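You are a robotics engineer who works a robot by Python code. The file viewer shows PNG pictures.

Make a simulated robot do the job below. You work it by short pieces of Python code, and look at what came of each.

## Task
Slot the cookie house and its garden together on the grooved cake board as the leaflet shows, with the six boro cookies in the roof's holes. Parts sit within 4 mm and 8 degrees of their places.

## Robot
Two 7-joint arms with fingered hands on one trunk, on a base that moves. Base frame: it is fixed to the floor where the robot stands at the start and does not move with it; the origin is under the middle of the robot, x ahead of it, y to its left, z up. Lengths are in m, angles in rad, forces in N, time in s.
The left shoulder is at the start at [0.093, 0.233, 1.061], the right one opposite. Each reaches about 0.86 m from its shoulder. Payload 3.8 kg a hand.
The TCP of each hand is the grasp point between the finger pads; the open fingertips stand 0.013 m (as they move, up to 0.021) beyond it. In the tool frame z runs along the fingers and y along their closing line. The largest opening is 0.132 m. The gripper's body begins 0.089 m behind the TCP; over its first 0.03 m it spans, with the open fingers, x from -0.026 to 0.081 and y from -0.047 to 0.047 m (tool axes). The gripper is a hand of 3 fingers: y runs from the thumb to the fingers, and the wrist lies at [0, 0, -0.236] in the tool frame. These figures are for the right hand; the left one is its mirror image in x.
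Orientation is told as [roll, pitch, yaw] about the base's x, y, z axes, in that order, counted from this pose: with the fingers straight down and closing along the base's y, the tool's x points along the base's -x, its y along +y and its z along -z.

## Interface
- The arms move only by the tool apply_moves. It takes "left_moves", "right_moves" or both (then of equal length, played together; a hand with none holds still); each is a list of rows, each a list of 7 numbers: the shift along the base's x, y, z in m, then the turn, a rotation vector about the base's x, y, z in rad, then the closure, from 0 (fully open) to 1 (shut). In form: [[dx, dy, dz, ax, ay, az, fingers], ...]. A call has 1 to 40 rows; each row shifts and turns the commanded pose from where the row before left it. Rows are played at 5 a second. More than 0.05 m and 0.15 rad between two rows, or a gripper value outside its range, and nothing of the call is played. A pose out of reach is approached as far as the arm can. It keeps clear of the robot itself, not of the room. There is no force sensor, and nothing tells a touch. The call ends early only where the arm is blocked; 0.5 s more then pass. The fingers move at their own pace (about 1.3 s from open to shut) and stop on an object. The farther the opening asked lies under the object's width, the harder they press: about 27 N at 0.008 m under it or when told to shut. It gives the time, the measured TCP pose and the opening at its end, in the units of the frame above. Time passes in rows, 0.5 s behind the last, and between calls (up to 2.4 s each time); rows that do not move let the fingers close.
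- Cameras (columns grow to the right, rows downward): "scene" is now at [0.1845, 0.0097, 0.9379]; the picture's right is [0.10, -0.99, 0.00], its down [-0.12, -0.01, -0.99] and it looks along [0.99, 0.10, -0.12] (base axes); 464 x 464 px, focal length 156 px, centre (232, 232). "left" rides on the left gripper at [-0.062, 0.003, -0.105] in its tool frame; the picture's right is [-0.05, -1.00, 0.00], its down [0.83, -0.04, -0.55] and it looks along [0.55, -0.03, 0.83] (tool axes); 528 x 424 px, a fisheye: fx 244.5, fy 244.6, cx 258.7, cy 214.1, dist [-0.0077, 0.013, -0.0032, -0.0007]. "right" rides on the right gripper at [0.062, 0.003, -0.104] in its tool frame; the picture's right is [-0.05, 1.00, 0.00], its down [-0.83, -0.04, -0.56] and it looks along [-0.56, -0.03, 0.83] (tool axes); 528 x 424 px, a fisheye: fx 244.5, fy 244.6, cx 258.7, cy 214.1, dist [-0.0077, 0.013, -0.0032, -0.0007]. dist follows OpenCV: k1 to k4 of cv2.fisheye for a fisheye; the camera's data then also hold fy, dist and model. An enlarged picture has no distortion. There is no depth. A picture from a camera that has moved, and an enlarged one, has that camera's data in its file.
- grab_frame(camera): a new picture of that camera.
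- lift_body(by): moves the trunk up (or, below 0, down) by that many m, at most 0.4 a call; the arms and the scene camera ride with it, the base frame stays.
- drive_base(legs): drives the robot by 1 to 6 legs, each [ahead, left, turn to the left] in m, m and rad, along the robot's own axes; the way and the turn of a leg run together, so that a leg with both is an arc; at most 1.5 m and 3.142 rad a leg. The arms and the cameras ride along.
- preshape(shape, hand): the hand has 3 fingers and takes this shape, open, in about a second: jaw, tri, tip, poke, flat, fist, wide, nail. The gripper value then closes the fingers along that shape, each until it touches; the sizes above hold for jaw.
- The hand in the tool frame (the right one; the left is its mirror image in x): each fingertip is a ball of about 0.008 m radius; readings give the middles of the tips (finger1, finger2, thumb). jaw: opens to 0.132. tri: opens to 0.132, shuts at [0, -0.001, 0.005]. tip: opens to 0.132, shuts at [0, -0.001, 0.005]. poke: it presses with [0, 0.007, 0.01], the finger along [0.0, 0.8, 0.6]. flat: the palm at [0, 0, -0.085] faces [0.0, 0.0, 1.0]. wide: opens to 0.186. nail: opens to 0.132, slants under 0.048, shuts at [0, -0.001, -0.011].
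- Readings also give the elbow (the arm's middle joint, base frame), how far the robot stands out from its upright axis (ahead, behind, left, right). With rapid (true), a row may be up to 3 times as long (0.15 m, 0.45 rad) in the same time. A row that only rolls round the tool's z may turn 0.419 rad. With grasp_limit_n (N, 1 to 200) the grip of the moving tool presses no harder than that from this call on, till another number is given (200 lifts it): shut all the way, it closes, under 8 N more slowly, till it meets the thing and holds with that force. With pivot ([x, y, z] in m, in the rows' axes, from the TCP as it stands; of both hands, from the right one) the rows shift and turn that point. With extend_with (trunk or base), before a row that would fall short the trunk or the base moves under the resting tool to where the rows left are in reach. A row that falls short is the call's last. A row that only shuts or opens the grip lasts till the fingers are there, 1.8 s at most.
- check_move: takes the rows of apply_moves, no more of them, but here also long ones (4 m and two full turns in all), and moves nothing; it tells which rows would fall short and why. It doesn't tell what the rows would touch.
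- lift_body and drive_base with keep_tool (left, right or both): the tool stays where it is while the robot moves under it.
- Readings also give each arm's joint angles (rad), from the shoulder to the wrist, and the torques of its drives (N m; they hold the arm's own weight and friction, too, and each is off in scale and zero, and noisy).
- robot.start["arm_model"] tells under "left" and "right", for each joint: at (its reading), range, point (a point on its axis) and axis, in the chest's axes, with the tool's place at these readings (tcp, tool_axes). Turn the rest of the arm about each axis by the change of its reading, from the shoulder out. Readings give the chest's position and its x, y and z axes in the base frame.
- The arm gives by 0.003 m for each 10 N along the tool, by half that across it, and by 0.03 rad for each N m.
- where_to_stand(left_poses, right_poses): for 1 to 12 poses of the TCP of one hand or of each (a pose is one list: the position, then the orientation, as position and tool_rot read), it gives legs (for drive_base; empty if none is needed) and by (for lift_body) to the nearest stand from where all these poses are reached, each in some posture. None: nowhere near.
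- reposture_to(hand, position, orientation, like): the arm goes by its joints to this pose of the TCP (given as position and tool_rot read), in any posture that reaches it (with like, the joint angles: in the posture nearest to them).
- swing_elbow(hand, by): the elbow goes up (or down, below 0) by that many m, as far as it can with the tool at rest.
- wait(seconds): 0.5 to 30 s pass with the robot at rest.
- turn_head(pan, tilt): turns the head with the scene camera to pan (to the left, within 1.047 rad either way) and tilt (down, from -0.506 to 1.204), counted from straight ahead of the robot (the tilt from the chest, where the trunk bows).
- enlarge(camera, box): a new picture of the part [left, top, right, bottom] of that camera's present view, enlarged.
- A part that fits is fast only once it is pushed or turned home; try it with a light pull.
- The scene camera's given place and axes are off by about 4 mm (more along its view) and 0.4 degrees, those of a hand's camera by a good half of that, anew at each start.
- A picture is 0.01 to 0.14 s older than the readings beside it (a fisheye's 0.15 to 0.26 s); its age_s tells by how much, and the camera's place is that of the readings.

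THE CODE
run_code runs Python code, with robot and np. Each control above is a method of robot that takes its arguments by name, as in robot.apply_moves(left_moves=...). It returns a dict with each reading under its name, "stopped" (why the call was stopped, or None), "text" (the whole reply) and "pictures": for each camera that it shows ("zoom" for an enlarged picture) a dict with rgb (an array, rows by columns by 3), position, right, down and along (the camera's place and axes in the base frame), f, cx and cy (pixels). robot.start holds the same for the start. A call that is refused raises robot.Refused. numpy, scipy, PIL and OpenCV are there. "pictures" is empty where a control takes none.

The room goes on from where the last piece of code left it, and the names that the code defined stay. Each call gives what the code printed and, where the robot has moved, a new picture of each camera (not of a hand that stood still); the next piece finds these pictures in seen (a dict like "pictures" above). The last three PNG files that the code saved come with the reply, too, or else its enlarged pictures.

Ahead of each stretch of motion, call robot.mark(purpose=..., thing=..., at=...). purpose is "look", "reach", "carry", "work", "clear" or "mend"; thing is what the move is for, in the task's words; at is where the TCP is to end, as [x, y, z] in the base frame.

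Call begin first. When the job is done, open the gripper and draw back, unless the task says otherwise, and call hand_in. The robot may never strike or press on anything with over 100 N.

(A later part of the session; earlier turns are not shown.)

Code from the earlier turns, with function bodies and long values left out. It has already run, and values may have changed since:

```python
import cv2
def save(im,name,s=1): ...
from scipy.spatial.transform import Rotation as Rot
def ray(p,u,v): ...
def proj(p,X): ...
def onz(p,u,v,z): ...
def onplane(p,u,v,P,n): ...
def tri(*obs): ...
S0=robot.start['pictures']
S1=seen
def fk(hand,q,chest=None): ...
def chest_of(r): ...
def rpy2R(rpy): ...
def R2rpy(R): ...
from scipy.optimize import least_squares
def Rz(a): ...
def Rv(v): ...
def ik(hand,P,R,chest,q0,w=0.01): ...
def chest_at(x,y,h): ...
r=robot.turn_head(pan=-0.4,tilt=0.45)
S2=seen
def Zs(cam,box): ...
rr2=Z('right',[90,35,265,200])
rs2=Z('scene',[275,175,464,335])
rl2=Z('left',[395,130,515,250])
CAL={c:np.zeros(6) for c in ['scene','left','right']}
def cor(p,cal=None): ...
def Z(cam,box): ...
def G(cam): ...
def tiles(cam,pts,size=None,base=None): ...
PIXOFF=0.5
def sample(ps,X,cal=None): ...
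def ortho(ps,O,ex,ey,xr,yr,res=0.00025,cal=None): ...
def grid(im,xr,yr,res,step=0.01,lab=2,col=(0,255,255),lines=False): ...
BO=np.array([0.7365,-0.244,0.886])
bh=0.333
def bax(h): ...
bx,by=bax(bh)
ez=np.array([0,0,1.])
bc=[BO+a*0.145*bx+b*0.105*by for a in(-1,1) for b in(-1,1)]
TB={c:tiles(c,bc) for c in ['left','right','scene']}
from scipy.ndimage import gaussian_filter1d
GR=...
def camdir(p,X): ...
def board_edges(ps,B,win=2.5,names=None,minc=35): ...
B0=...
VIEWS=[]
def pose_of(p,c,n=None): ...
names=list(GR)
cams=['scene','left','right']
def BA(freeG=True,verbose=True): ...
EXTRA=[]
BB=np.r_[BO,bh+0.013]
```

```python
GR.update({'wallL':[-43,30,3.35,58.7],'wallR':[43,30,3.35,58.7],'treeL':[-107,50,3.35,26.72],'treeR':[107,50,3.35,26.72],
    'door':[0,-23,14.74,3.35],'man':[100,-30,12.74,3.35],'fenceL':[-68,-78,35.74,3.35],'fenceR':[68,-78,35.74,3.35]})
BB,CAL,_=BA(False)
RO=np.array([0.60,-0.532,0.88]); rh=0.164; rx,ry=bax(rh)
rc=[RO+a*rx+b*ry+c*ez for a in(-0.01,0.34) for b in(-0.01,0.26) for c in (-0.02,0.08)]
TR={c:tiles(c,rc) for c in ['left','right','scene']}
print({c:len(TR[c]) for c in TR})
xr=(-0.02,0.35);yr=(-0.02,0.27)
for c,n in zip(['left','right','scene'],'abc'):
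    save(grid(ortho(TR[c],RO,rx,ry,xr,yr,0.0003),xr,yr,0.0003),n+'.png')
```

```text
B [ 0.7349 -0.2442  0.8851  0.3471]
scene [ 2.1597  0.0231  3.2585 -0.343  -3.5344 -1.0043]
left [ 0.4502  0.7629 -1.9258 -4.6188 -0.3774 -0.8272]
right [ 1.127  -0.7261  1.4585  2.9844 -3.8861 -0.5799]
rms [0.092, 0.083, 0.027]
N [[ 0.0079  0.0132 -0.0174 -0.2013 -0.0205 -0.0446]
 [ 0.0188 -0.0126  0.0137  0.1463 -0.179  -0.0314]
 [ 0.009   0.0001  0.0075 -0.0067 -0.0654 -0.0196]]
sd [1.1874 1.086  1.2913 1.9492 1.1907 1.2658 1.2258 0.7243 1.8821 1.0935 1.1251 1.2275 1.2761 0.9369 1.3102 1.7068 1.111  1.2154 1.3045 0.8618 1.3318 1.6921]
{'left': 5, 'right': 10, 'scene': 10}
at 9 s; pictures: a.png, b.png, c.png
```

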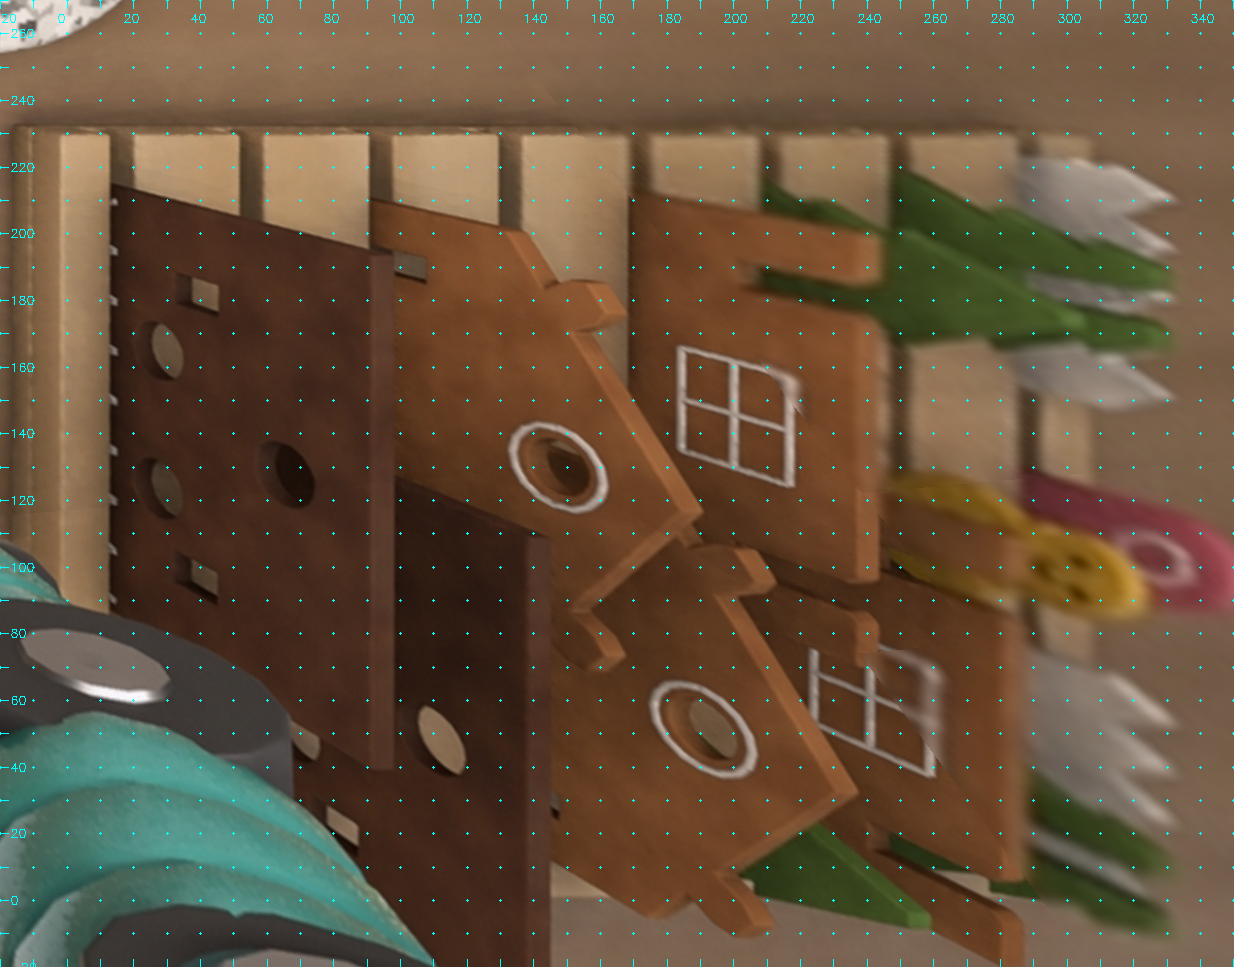

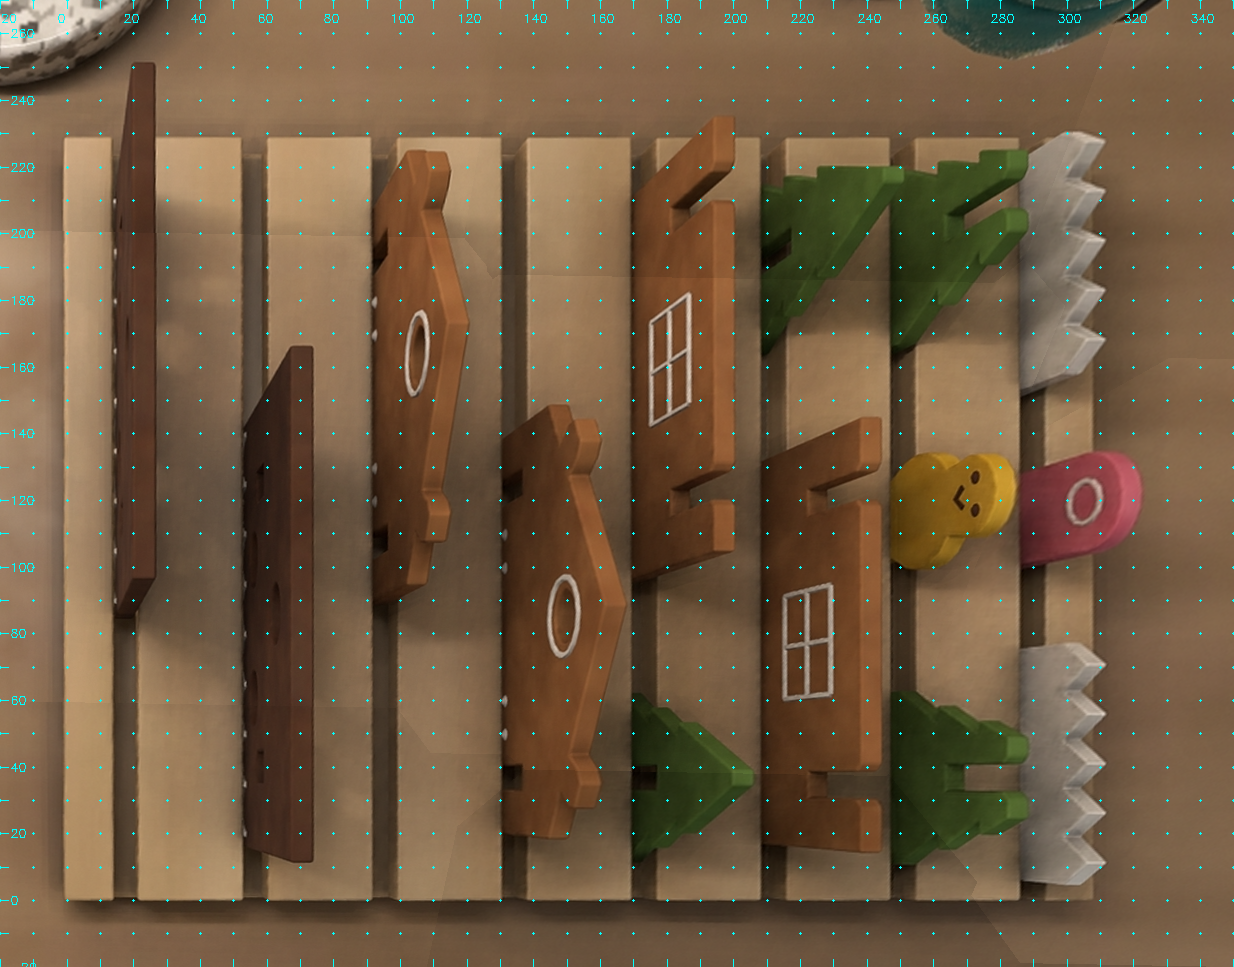

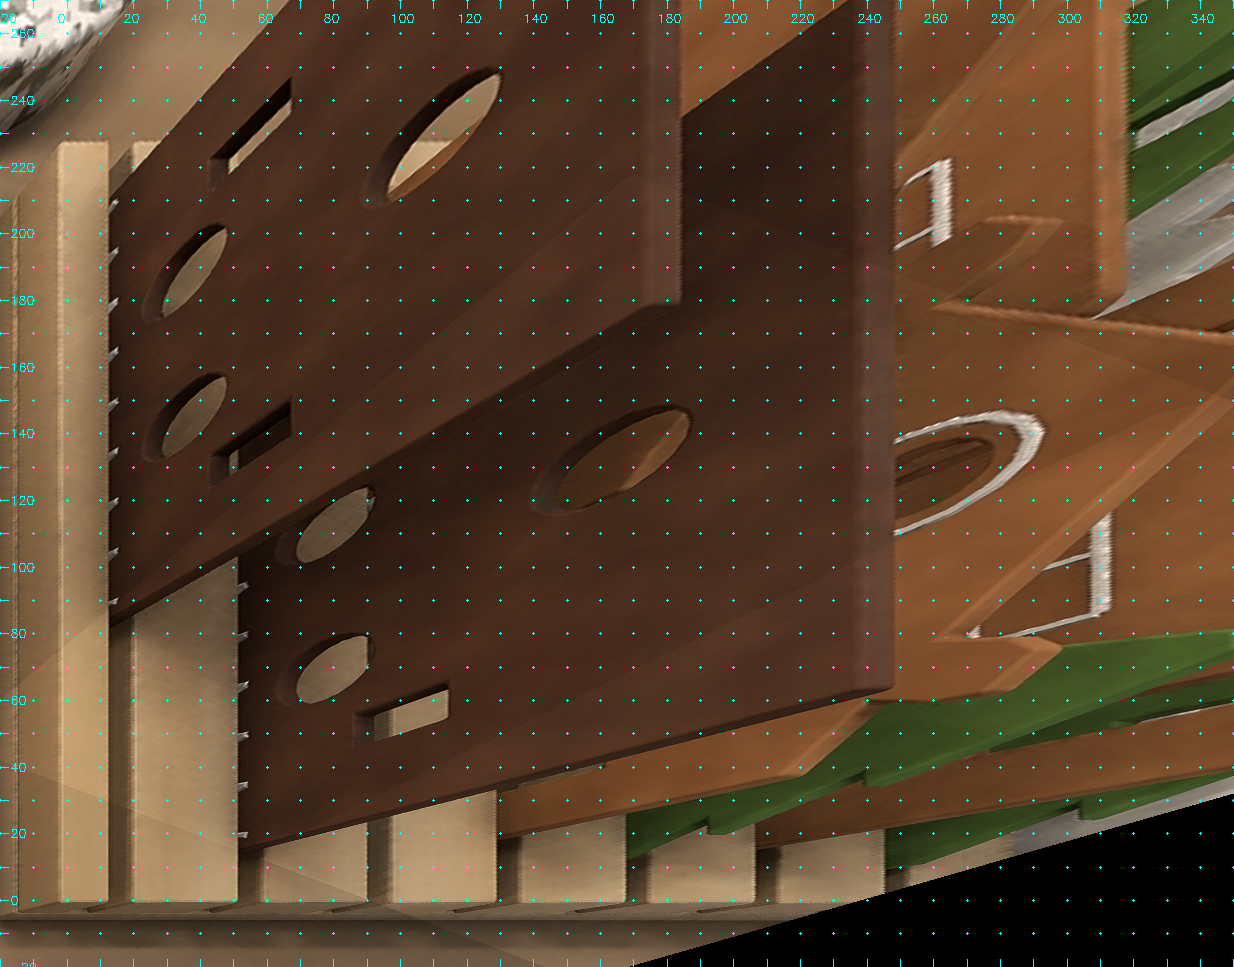

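```python
RO=np.array([0.60,-0.532,0.8791])
def rkx(i): return 0.0173+0.039*i
def side(ps,i,xr=(0,0.23),yr=(-0.005,0.085),res=0.0002,off=-0.003):
    return grid(ortho(ps,RO+(rkx(i)+off)*rx,ry,ez,xr,yr,res),xr,yr,res,lab=1)
save(np.vstack([side(TR['scene'],0),side(TR['scene'],1),side(TR['left'],0)]),'a.png')
save(np.vstack([side(TR['left'],2),side(TR['right'],3),side(TR['right'],4)]),'b.png')
save(np.vstack([side(TR['right'],5),side(TR['right'],6),side(TR['right'],7)]),'c.png')
```

```text
at 9 s; pictures: a.png, b.png, c.png
```

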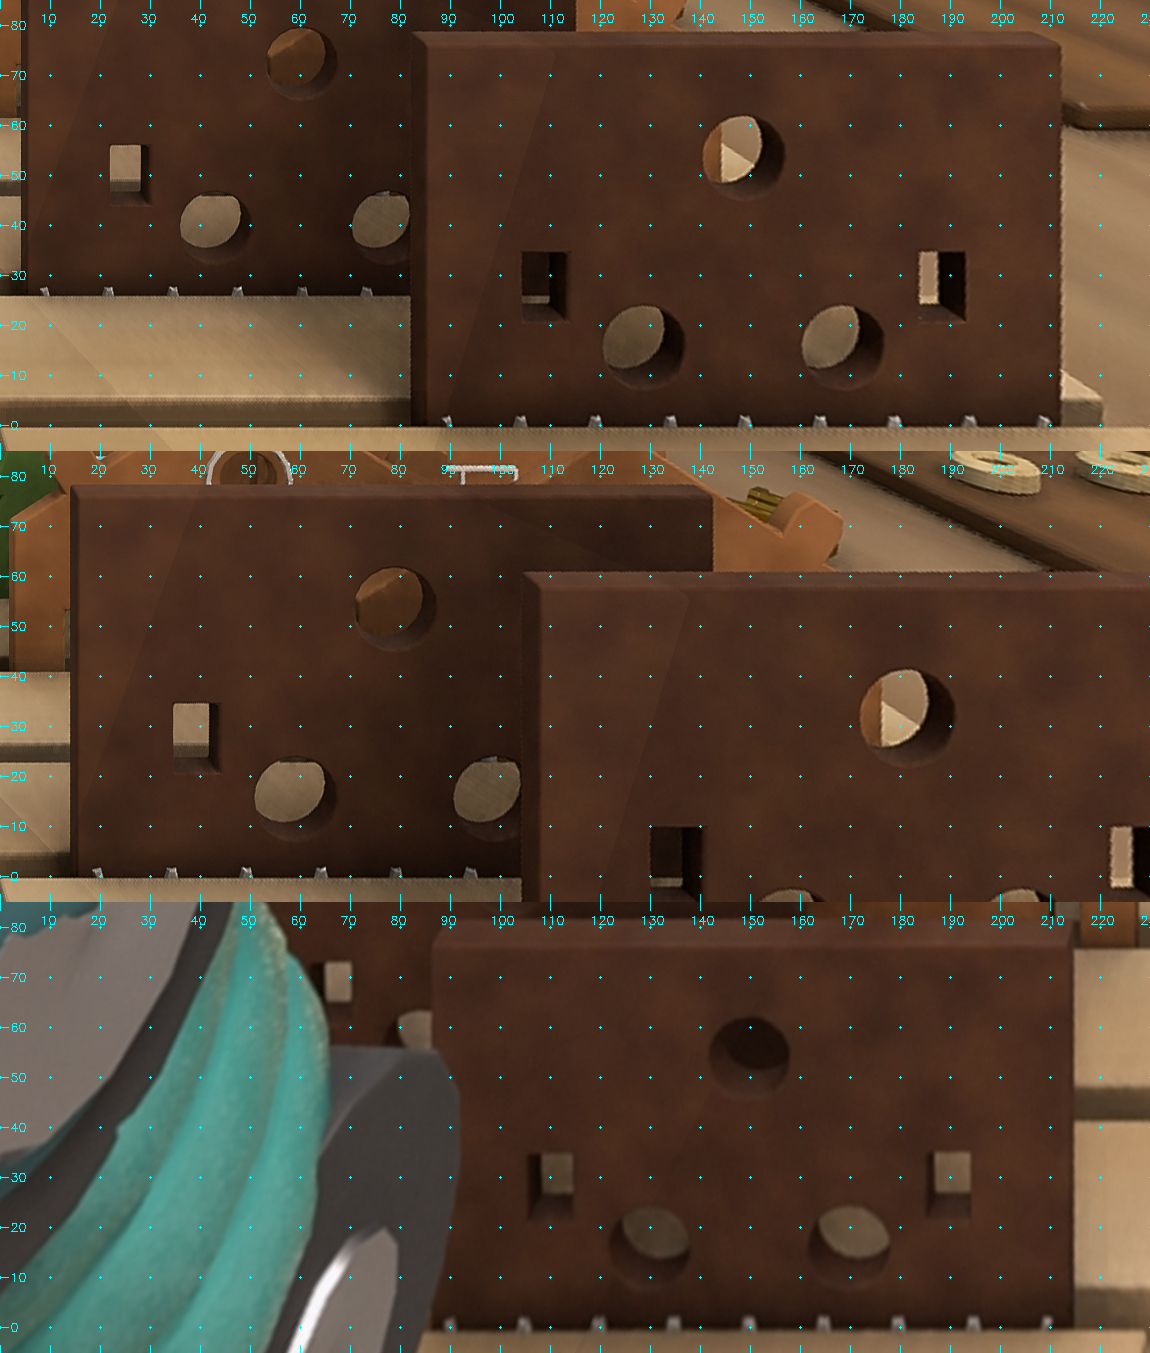

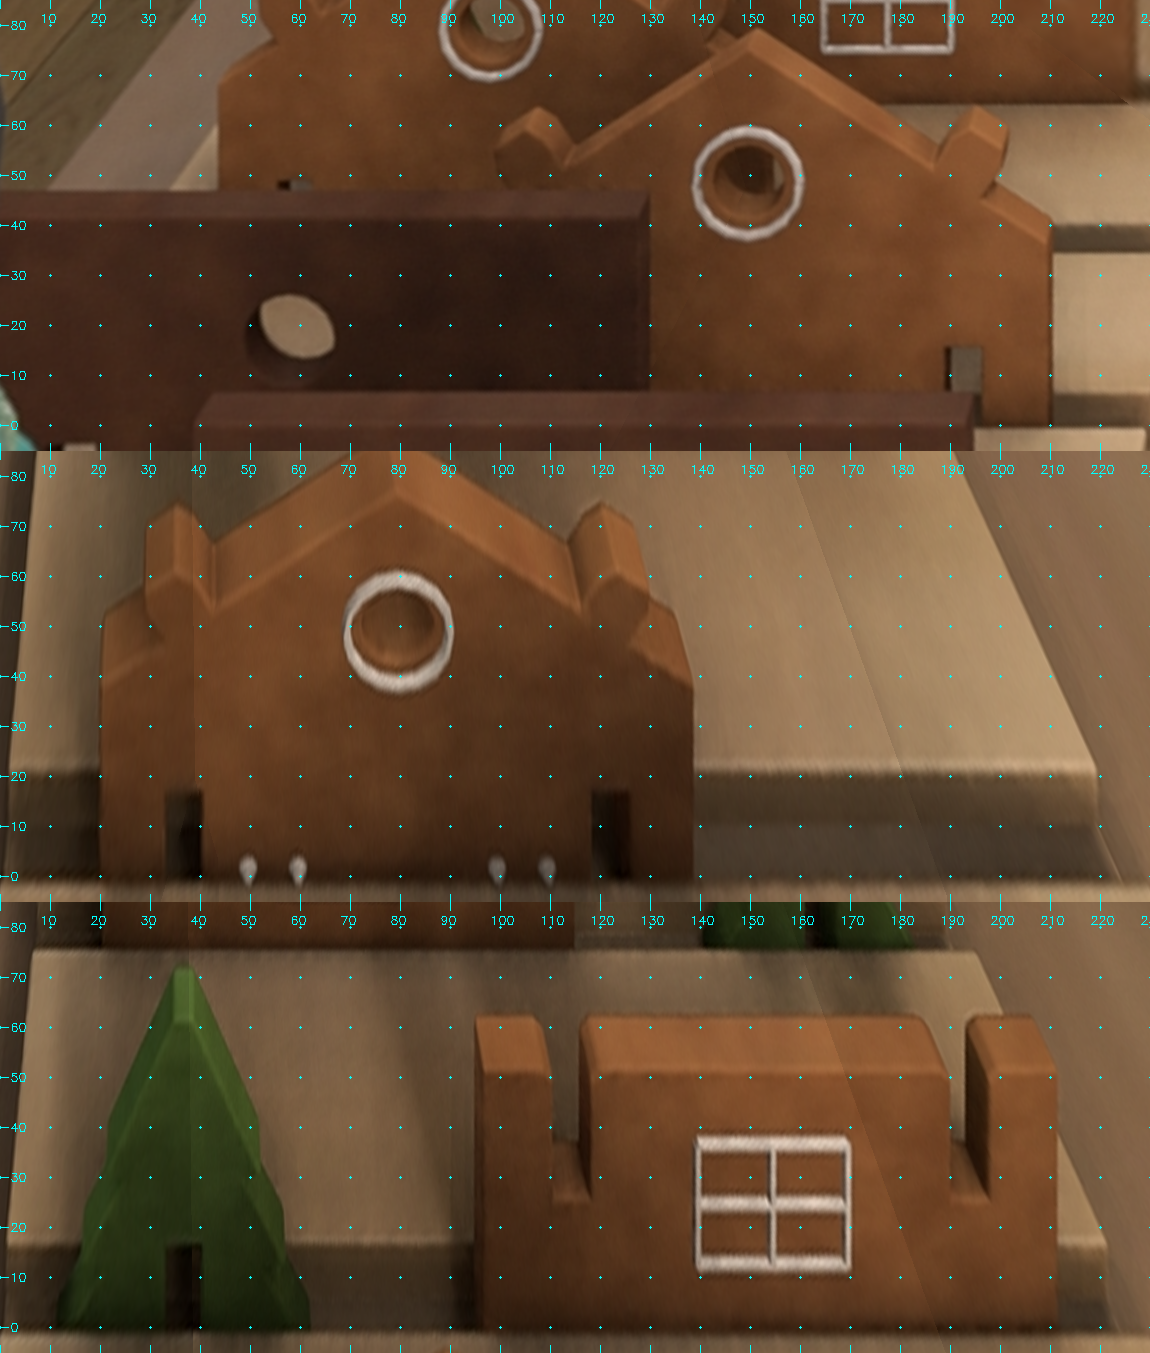

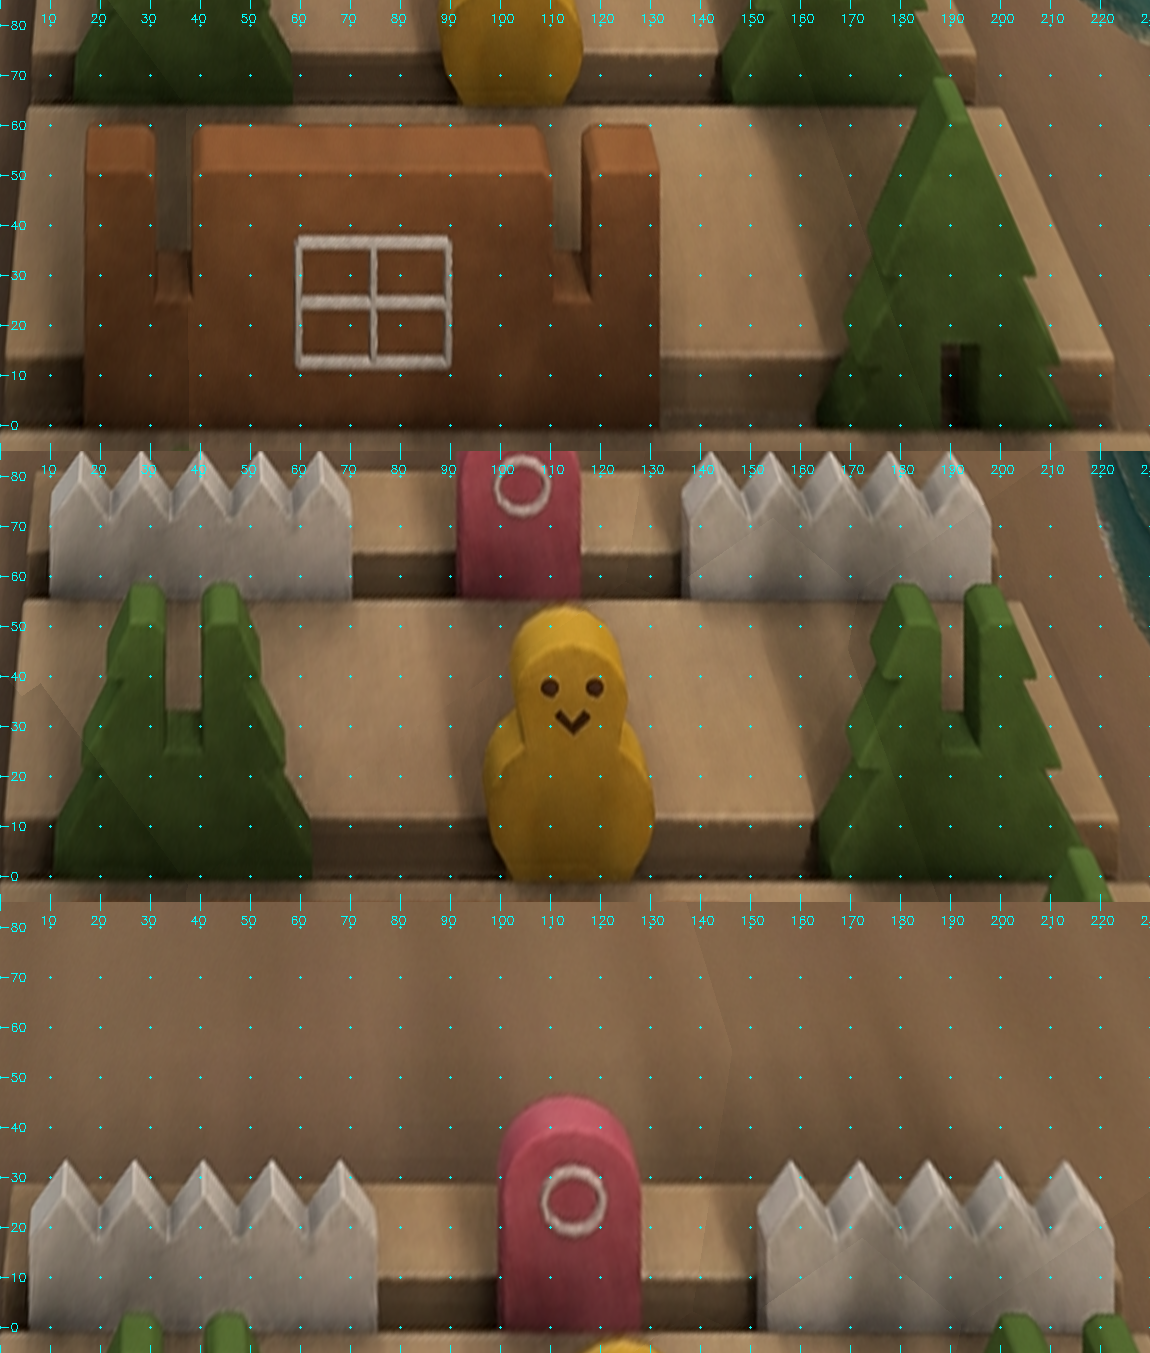

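```python
for S in (S0,S1,S2):
    for c in S: S[c]=dict(S[c]); S[c]['cam']=c
print('leaflet TR',tri((cor(S0['scene']),237,153),(cor(S1['right']),451,320)), 'BR',tri((cor(S0['scene']),242,245),(cor(S1['left']),282,79)))
zl=Z('left',[0,80,200,240]); save(zl,'a.png',1.5)
ST={'r':r}
GRIP={'left':0.0,'right':0.0}
def upd(r):
    ST['r']=r; return r
def pose(h,r=None):
    r=r or ST['r']; return np.array(r[h+'_position']),rpy2R(r[h+'_tool_rot'])
def Ryaw(y): return rpy2R([0,0,y])
def seg_rows(P0,R0_,g0,way,vmax=0.04,wmax=0.13):
    """way: list of (P,R,g[,vmax]); straight segments, rows of equal length"""
    rows=[]
    for w in way:
        P,R,g=w[:3]; v=w[3] if len(w)>3 else vmax
        P=P0 if P is None else np.array(P); R=R0_ if R is None else R; g=g0 if g is None else g
        d=P-P0; a=Rot.from_matrix(R@R0_.T).as_rotvec()
        n=max(1,int(np.ceil(max(np.linalg.norm(d)/v,np.linalg.norm(a)/wmax)-1e-6)))
        for i in range(n): rows.append([*(d/n),*(a/n),g0+(g-g0)*(i+1)/n])
        P0,R0_,g0=P,R,g
    return [[float(x) for x in rw] for rw in rows]
def rows_for(h,way,**k):
    P,R=pose(h); return seg_rows(P,R,GRIP[h],way,**k)
def pad(a,b):
    while len(a)<len(b): a.append([0,0,0,0,0,0,a[-1][6]])
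    while len(b)<len(a): b.append([0,0,0,0,0,0,b[-1][6]])
def brief(r,hs=('right',)):
    for h in hs: print(h,np.array(r[h+'_position']),np.array(r[h+'_tool_rot']),'w',r[h+'_width'],'q',r[h+'_joint angles'])
    if r['stopped']: print('STOPPED',r['stopped'])
def go(right=None,left=None,check=False,vmax=0.04,wmax=0.13,**k):
    a={}
    if right: a['right_moves']=rows_for('right',right,vmax=vmax,wmax=wmax)
    if left: a['left_moves']=rows_for('left',left,vmax=vmax,wmax=wmax)
    if right and left: pad(a['right_moves'],a['left_moves'])
    if check:
        r=robot.check_move(**a); print(r['text']); return r
    r=upd(robot.apply_moves(**a,**k))
    for h in ('left','right'):
        if h+'_moves' in a: GRIP[h]=a[h+'_moves'][-1][6]; brief(r,(h,))
    extra=[l for l in r['text'].split('\n') if l.split(':')[0] not in robot.start]
    if extra: print(extra)
    return r
def RK(i,y,z): return RO+rkx(i)*rx+y/1000*ry+z/1000*ez
def BD(x,y,z):
    ex,ey=bax(BB[3]); return BB[:3]+(x*ex+y*ey+z*ez)/1000
Pw=RK(5,74.5,40)
go(left=[([0.57,-0.05,1.04],Ryaw(2.23),0)],check=True)
go(right=[(Pw+0.06*ez,Ryaw(rh),0.85),(Pw,None,None),(Pw+0.1*ez,None,None),(BD(-43,30,120),Ryaw(BB[3]),None),(BD(-43,30,40),None,None)],check=True)
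```

```text
leaflet TR (array([0.6545, 0.059 , 1.1254]), [0.0216, 0.0216]) BR (array([0.5519, 0.0227, 0.8625]), [0.0007, 0.0007])
every row is in reach
left fingertips at the last pose, as now bent (base frame): [[0.503, -0.087, 1.034], [0.518, -0.106, 1.034], [0.628, -0.005, 1.035]]
right hand would fall short: row 27 (row 27: the arm would meet the other arm; short by 0.016 m and 0.0 rad; another posture of the arm reaches the last pose; with extend_with the robot looks for a place from which the rows are in reach)
right fingertips at the last pose, as now bent (base frame): [[0.712, -0.128, 0.92], [0.735, -0.12, 0.92], [0.774, -0.264, 0.921]]
at 9 s; pictures: scene, a.png
```

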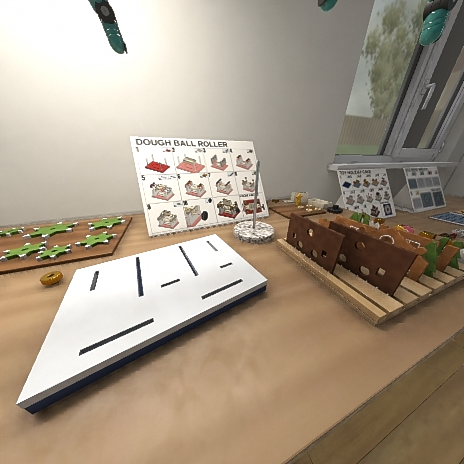

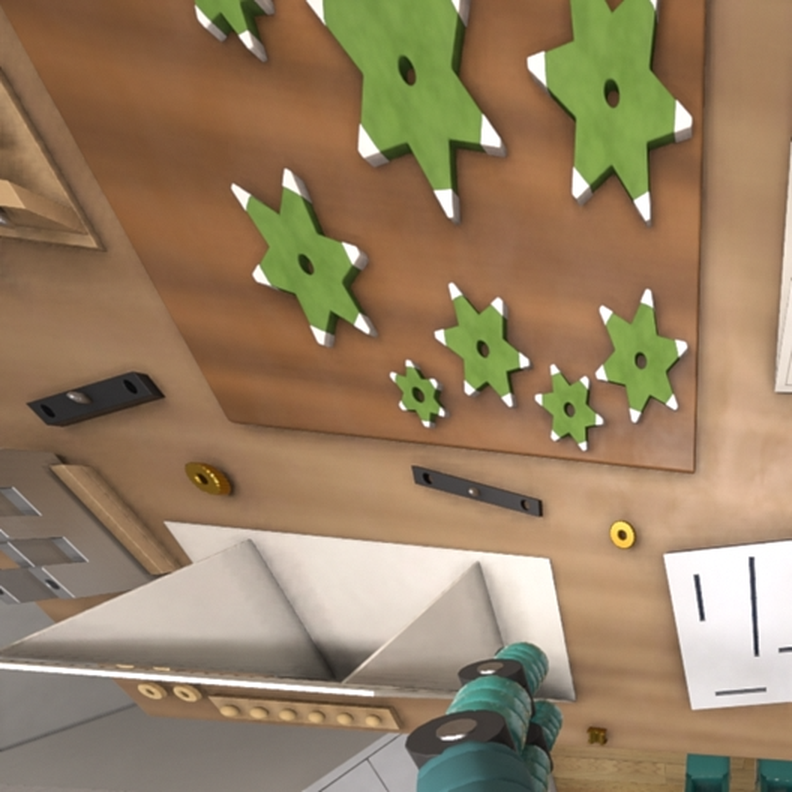

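```python
robot.mark(purpose='reach',thing='first side wall of the cookie house',at=list(Pw))
r=go(right=[(Pw+0.13*ez+0.01*ry,Ryaw(rh),0.7),(Pw+0.05*ez,None,0.85,0.02)],left=[([0.60,-0.08,1.14],Ryaw(1.75),0),([0.57,-0.05,1.04],Ryaw(2.23),0)],wmax=0.145)
print(r['text'])
```

```text
left [ 0.5702 -0.0509  1.0387] [0.001 0.003 2.228] w 0.1318 q [1.962, 1.412, -1.564, 2.349, -1.234, 1.372, 1.744]
right [ 0.7076 -0.7309  0.9699] [0.005 0.    0.167] w 0.0197 q [-0.353, 1.765, 0.4, 1.932, 1.738, -1.426, -1.208]
["left joints allow a turn about the tool's z of: [4.712, -1.222]", "right joints allow a turn about the tool's z of: [4.189, -1.745]"]
time_s: 12.3
left_position: [0.5702, -0.0509, 1.0387]
left_tool_rot: [0.001, 0.003, 2.228]
left_width: 0.1318
left_shape: jaw
left_fingertips: [[-0.0122, 0.0738, 0.0047], [0.0121, 0.0748, 0.005], [-0.0001, -0.075, 0.0038]]
left_joint angles: [1.962, 1.412, -1.564, 2.349, -1.234, 1.372, 1.744]
left_joint torques: [11.89, 1.24, 3.05, -3.2, 0.05, 0.14, -0.04]
left_elbow: [0.4062, 0.1957, 1.3267]
right_position: [0.7076, -0.7309, 0.9699]
right_tool_rot: [0.005, 0.0, 0.167]
right_width: 0.0197
right_shape: jaw
right_fingertips: [[0.0124, 0.0185, 0.0046], [-0.012, 0.0176, 0.005], [-0.0003, -0.0186, 0.0039]]
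right_joint angles: [-0.353, 1.765, 0.4, 1.932, 1.738, -1.426, -1.208]
right_joint torques: [6.52, 11.11, 5.09, -0.82, 0.01, 0.16, 0.13]
right_elbow: [0.4383, -0.8568, 1.2465]
left joints allow a turn about the tool's z of: [4.712, -1.222]
right joints allow a turn about the tool's z of: [4.189, -1.745]
trunk travel left (down, up): [-0.48, 0.002]
robot x, y, heading: [0.3058, -0.3131, 0.202]
stands out: [0.392, 0.28, 0.551, 0.627]
chest position: [0.2899, -0.3145, 1.1821]
chest axes: [[0.9714, 0.1969, -0.1329], [-0.1986, 0.9801, 0.0], [0.1302, 0.0264, 0.9911]]
head pan, tilt: [-0.401, 0.45]
at 12 s; pictures: scene, right, left
```

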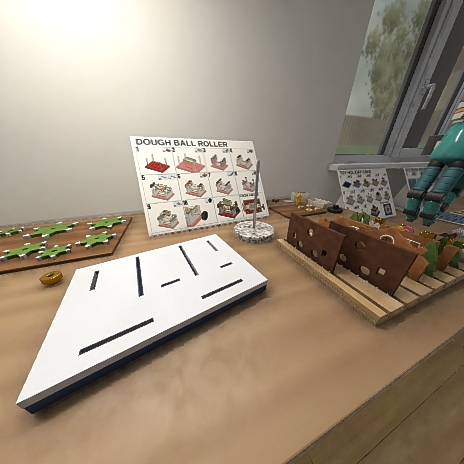

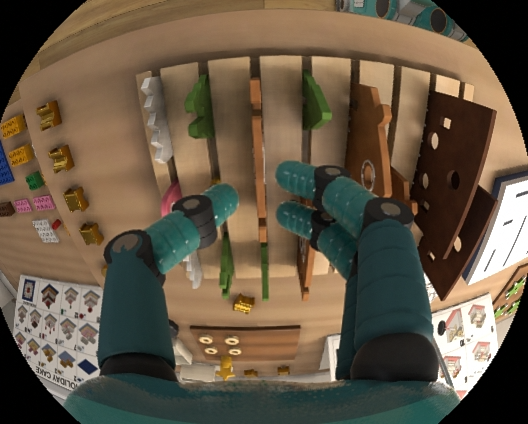

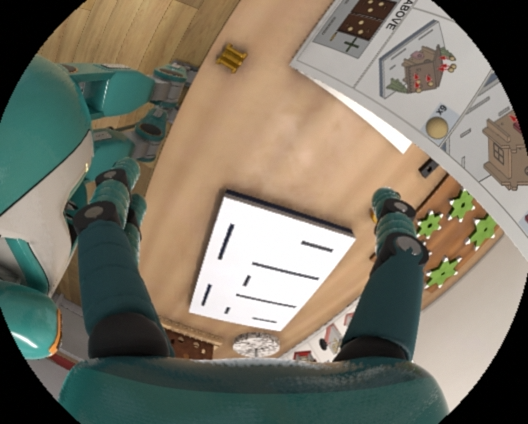

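```python
TR3=tiles('right',rc)
def tool_ortho(ps,h,plane='yz',off=0,xr=(-0.07,0.07),yr=(-0.03,0.13),res=0.0002,r=None):
    P,R=pose(h,r)
    if plane=='yz': im=ortho(ps,P+off*R[:,0],R[:,1],-R[:,2],xr,yr,res)
    else: im=ortho(ps,P+off*R[:,1],R[:,0],-R[:,2],xr,yr,res)
    return grid(im,xr,yr,res,lab=1)
save(np.vstack([side(TR3,1,off=0.003),side(TR3,3,off=0.003),side(TR3,4,off=0.003)]),'a.png')
xr=(0.09,0.33);yr=(-0.01,0.24)
save(grid(ortho(TR3,RO,rx,ry,xr,yr,0.00025),xr,yr,0.00025),'b.png')
save(Z('scene',[386,110,464,240]),'c.png',2)
TL=tiles('left',bc); e=board_edges(TL,BB); print(len(e)); VIEWS.append(dict(p={k:v for k,v in TL[0].items() if k!='rgb'},e=e))
_=BA(False)
```

```text
72
B [ 0.7342 -0.246   0.8849  0.3491]
scene [ 4.5218  0.2602  3.2749 -0.3409 -5.2385 -1.8309]
left [ 2.1368  2.0498 -1.1704 -3.2507 -1.553  -0.3016]
right [-0.814  -1.1978  1.355   3.0191 -2.9281 -2.134 ]
rms [0.095, 0.083, 0.027, 0.117]
N [[-0.0092 -0.0321  0.0904 -0.9613  1.5742 -2.3544]
 [-0.014  -0.0198  0.0128  0.1476 -0.144  -0.1098]
 [ 0.0161  0.0012  0.0076 -0.0067 -0.0911 -0.0353]
 [ 0.0403  0.0629 -0.1026  0.7151 -1.9044  2.2382]]
sd [0.2931 0.3738 1.3227 2.001  0.4907 1.2017 0.7363 0.7243 1.9307 1.1109 0.507  0.7829 1.1106 0.7381 1.4474 1.8413 0.4416 0.9382 1.2067 0.8617 1.3425 1.7397]
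at 12 s; pictures: a.png, b.png, c.png
```

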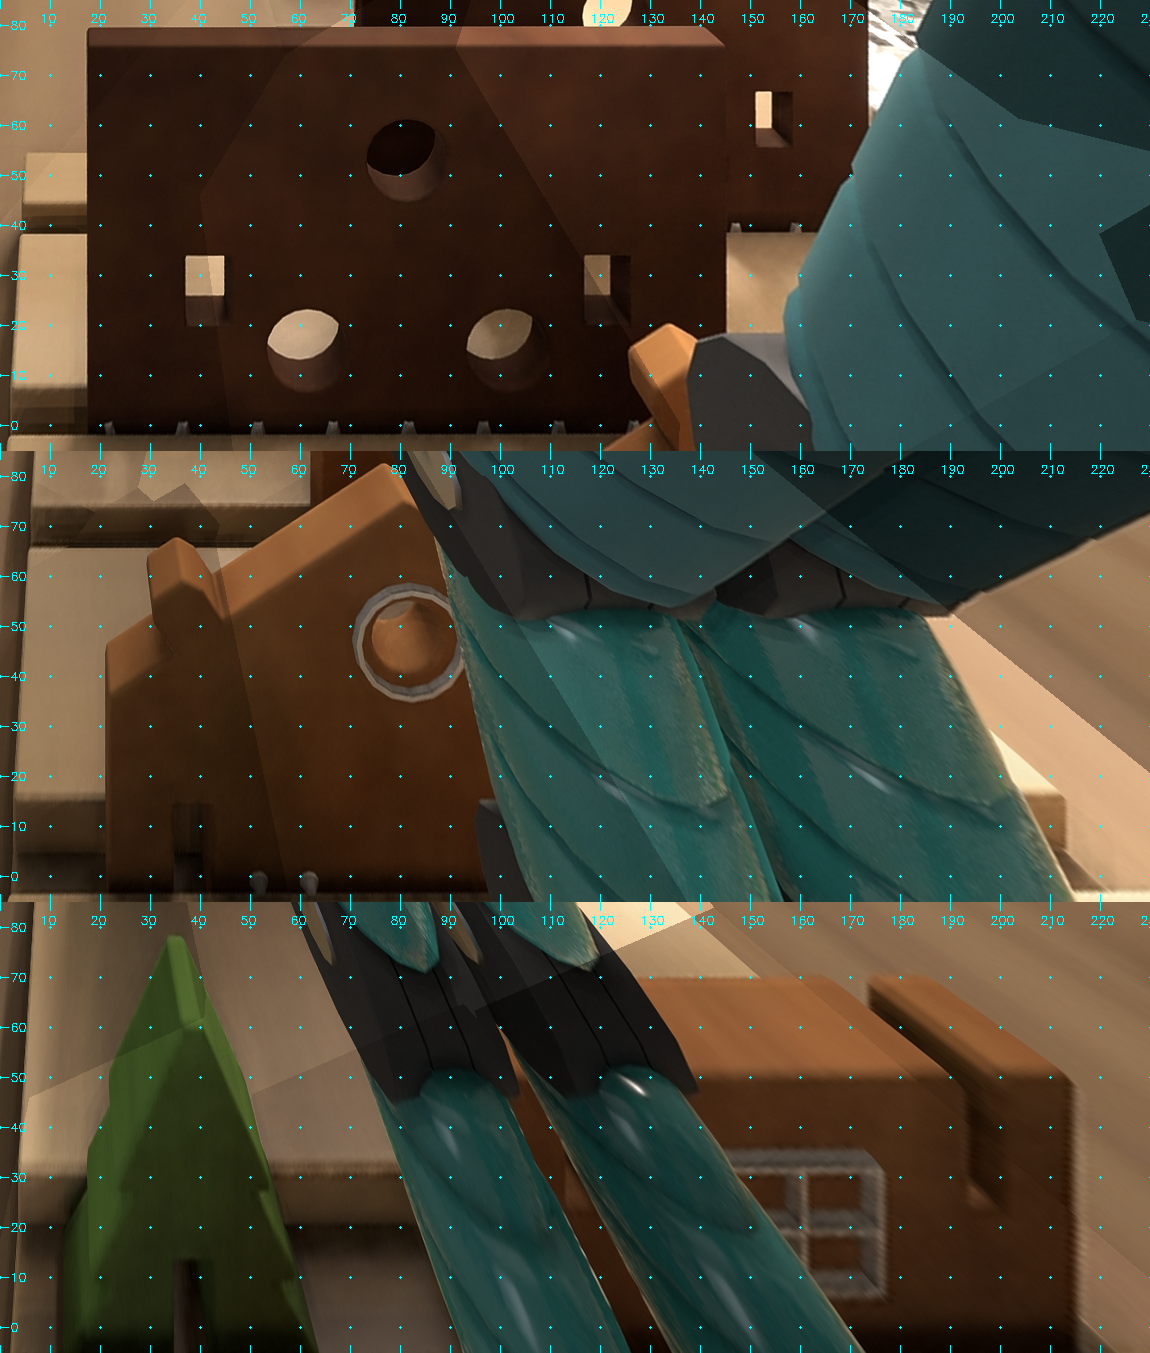

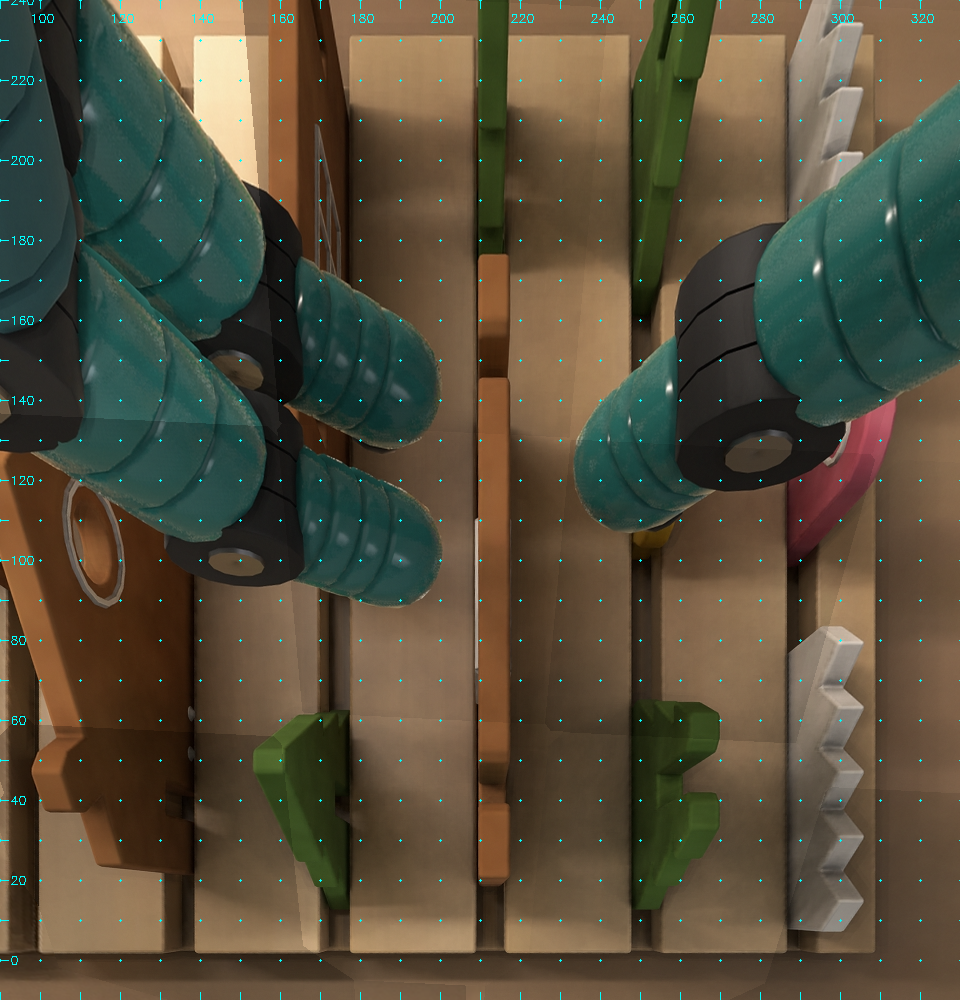

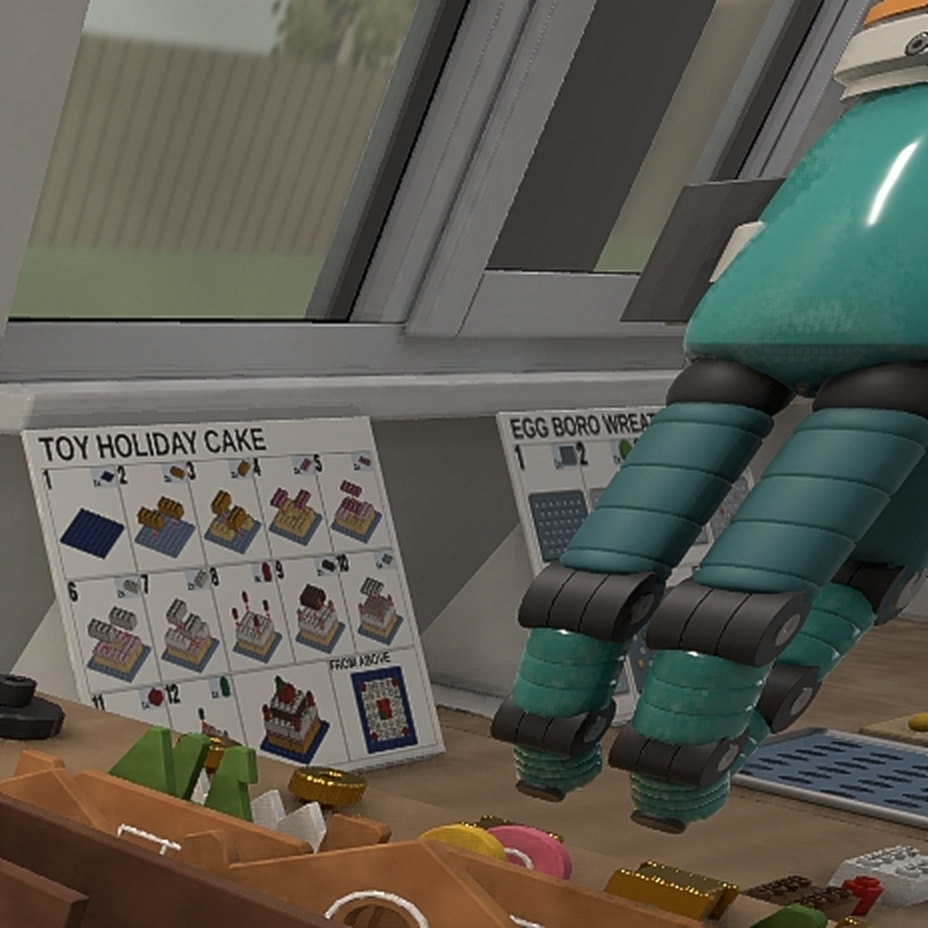

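```python
P,R=pose('right')
hp=[P+R@np.array([x,y,z]) for x in(-0.02,0.03) for y in(-0.065,0.065) for z in(-0.06,0.015)]
TH=tiles('right',hp,size=150)
save(tool_ortho(TH,'right',off=0.012,xr=(-0.08,0.08),yr=(-0.03,0.10),res=0.00015),'a.png')
save(tool_ortho(TH,'right',off=0.0,xr=(-0.08,0.08),yr=(-0.03,0.10),res=0.00015),'b.png')
save(tool_ortho(TH,'right',off=0.021,xr=(-0.08,0.08),yr=(-0.03,0.10),res=0.00015),'c.png')
q=cor(TH[0]); print(R.T@(q['position']-P))
```

```text
[ 0.0603  0.0045 -0.1018]
at 12 s; pictures: a.png, b.png, c.png
```

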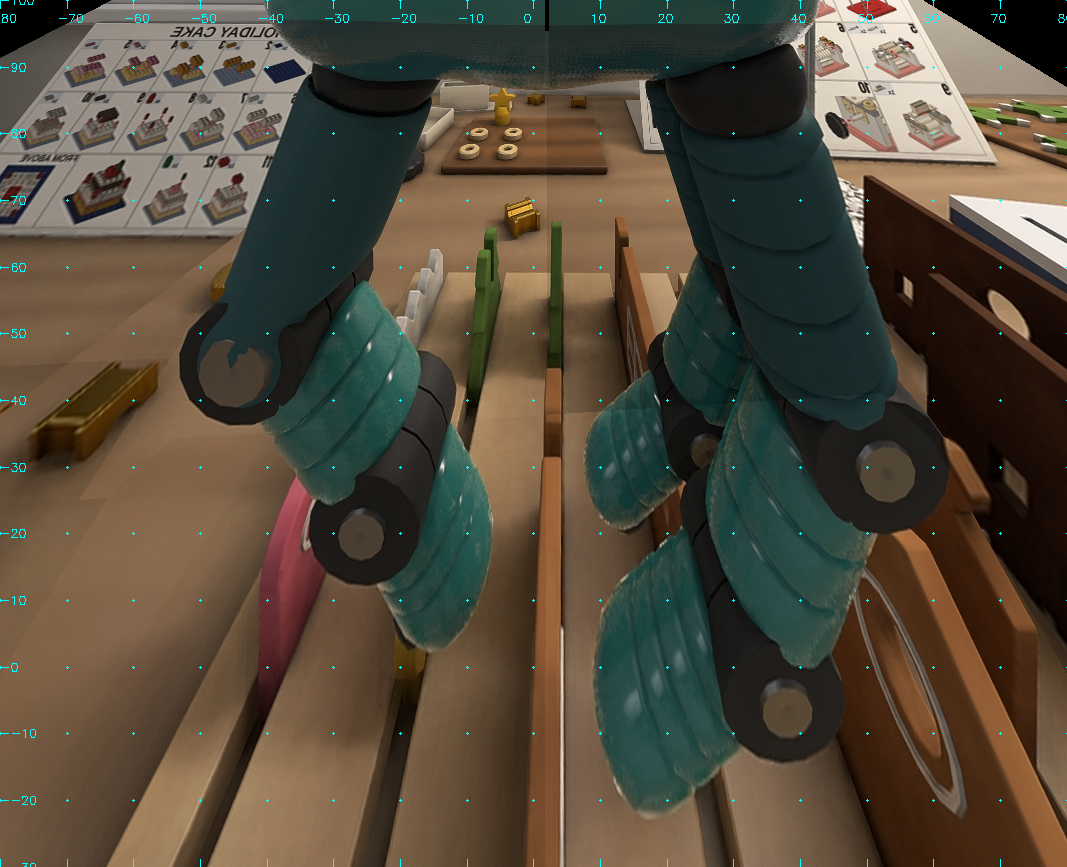

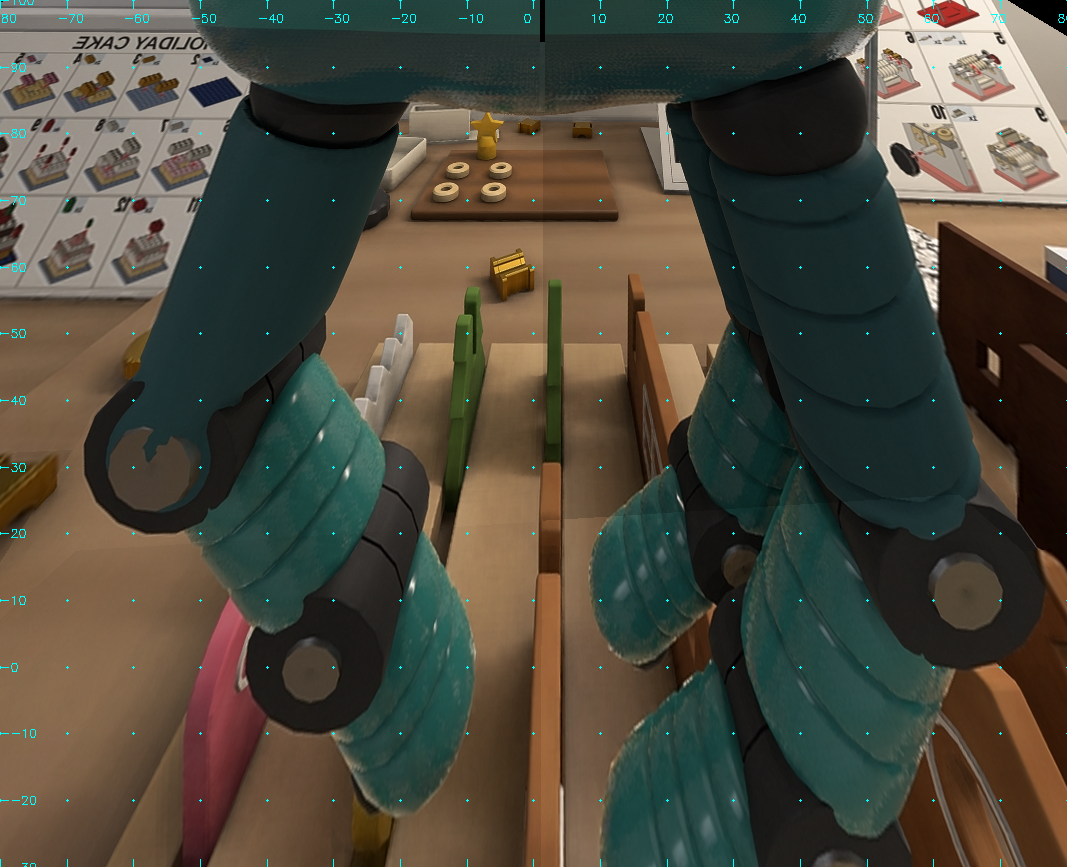

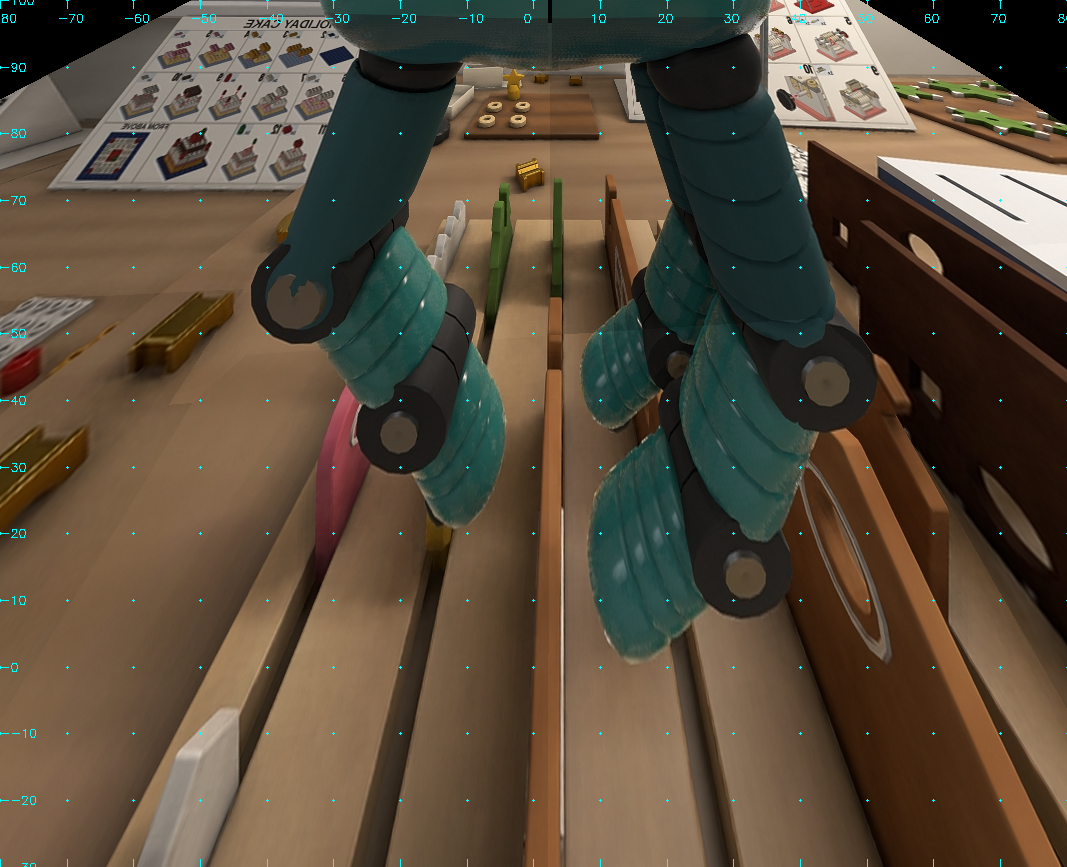

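```python
Pw=RK(5,75,46)
r=go(right=[(Pw+0.012*ez,Ryaw(rh),0.88,0.02),(Pw,None,None,0.012)])
def rel_rack(P): d=P-RO; return np.array([d@rx,d@ry,d[2]])*1000
def rel_board(P): ex,ey=bax(BB[3]); d=P-BB[:3]; return np.array([d@ex,d@ey,d[2]])*1000
print(rel_rack(pose('right')[0]),rel_rack(Pw))
def hand_view(h='right',size=110):
    P,R=pose(h); s=1 if h=='right' else -1
    return tiles(h,[P+R@np.array([s*x,y,z]) for x in(-0.07,0.07) for y in(-0.012,0.012) for z in(0,0.06)],size=size)
TH=hand_view()
def tool_xy(ps,z,h='right',xr=(-0.08,0.08),yr=(-0.025,0.025),res=0.000125,r=None):
    P,R=pose(h,r); return grid(ortho(ps,P+z*R[:,2],R[:,0],R[:,1],xr,yr,res),xr,yr,res,step=0.005)
save(np.vstack([tool_xy(TH,-0.0045),tool_xy(TH,0.046)]),'a.png')
```

```text
right [ 0.7088 -0.7292  0.9222] [-0.004  0.001  0.161] w 0.0132 q [-0.36, 1.951, 0.133, 1.937, 1.808, -1.105, -1.211]
["right joints allow a turn about the tool's z of: [4.712, -1.745]"]
[212.3173  75.1441  43.1   ] [212.3  75.   46. ]
at 14 s; pictures: scene, right, a.png
```

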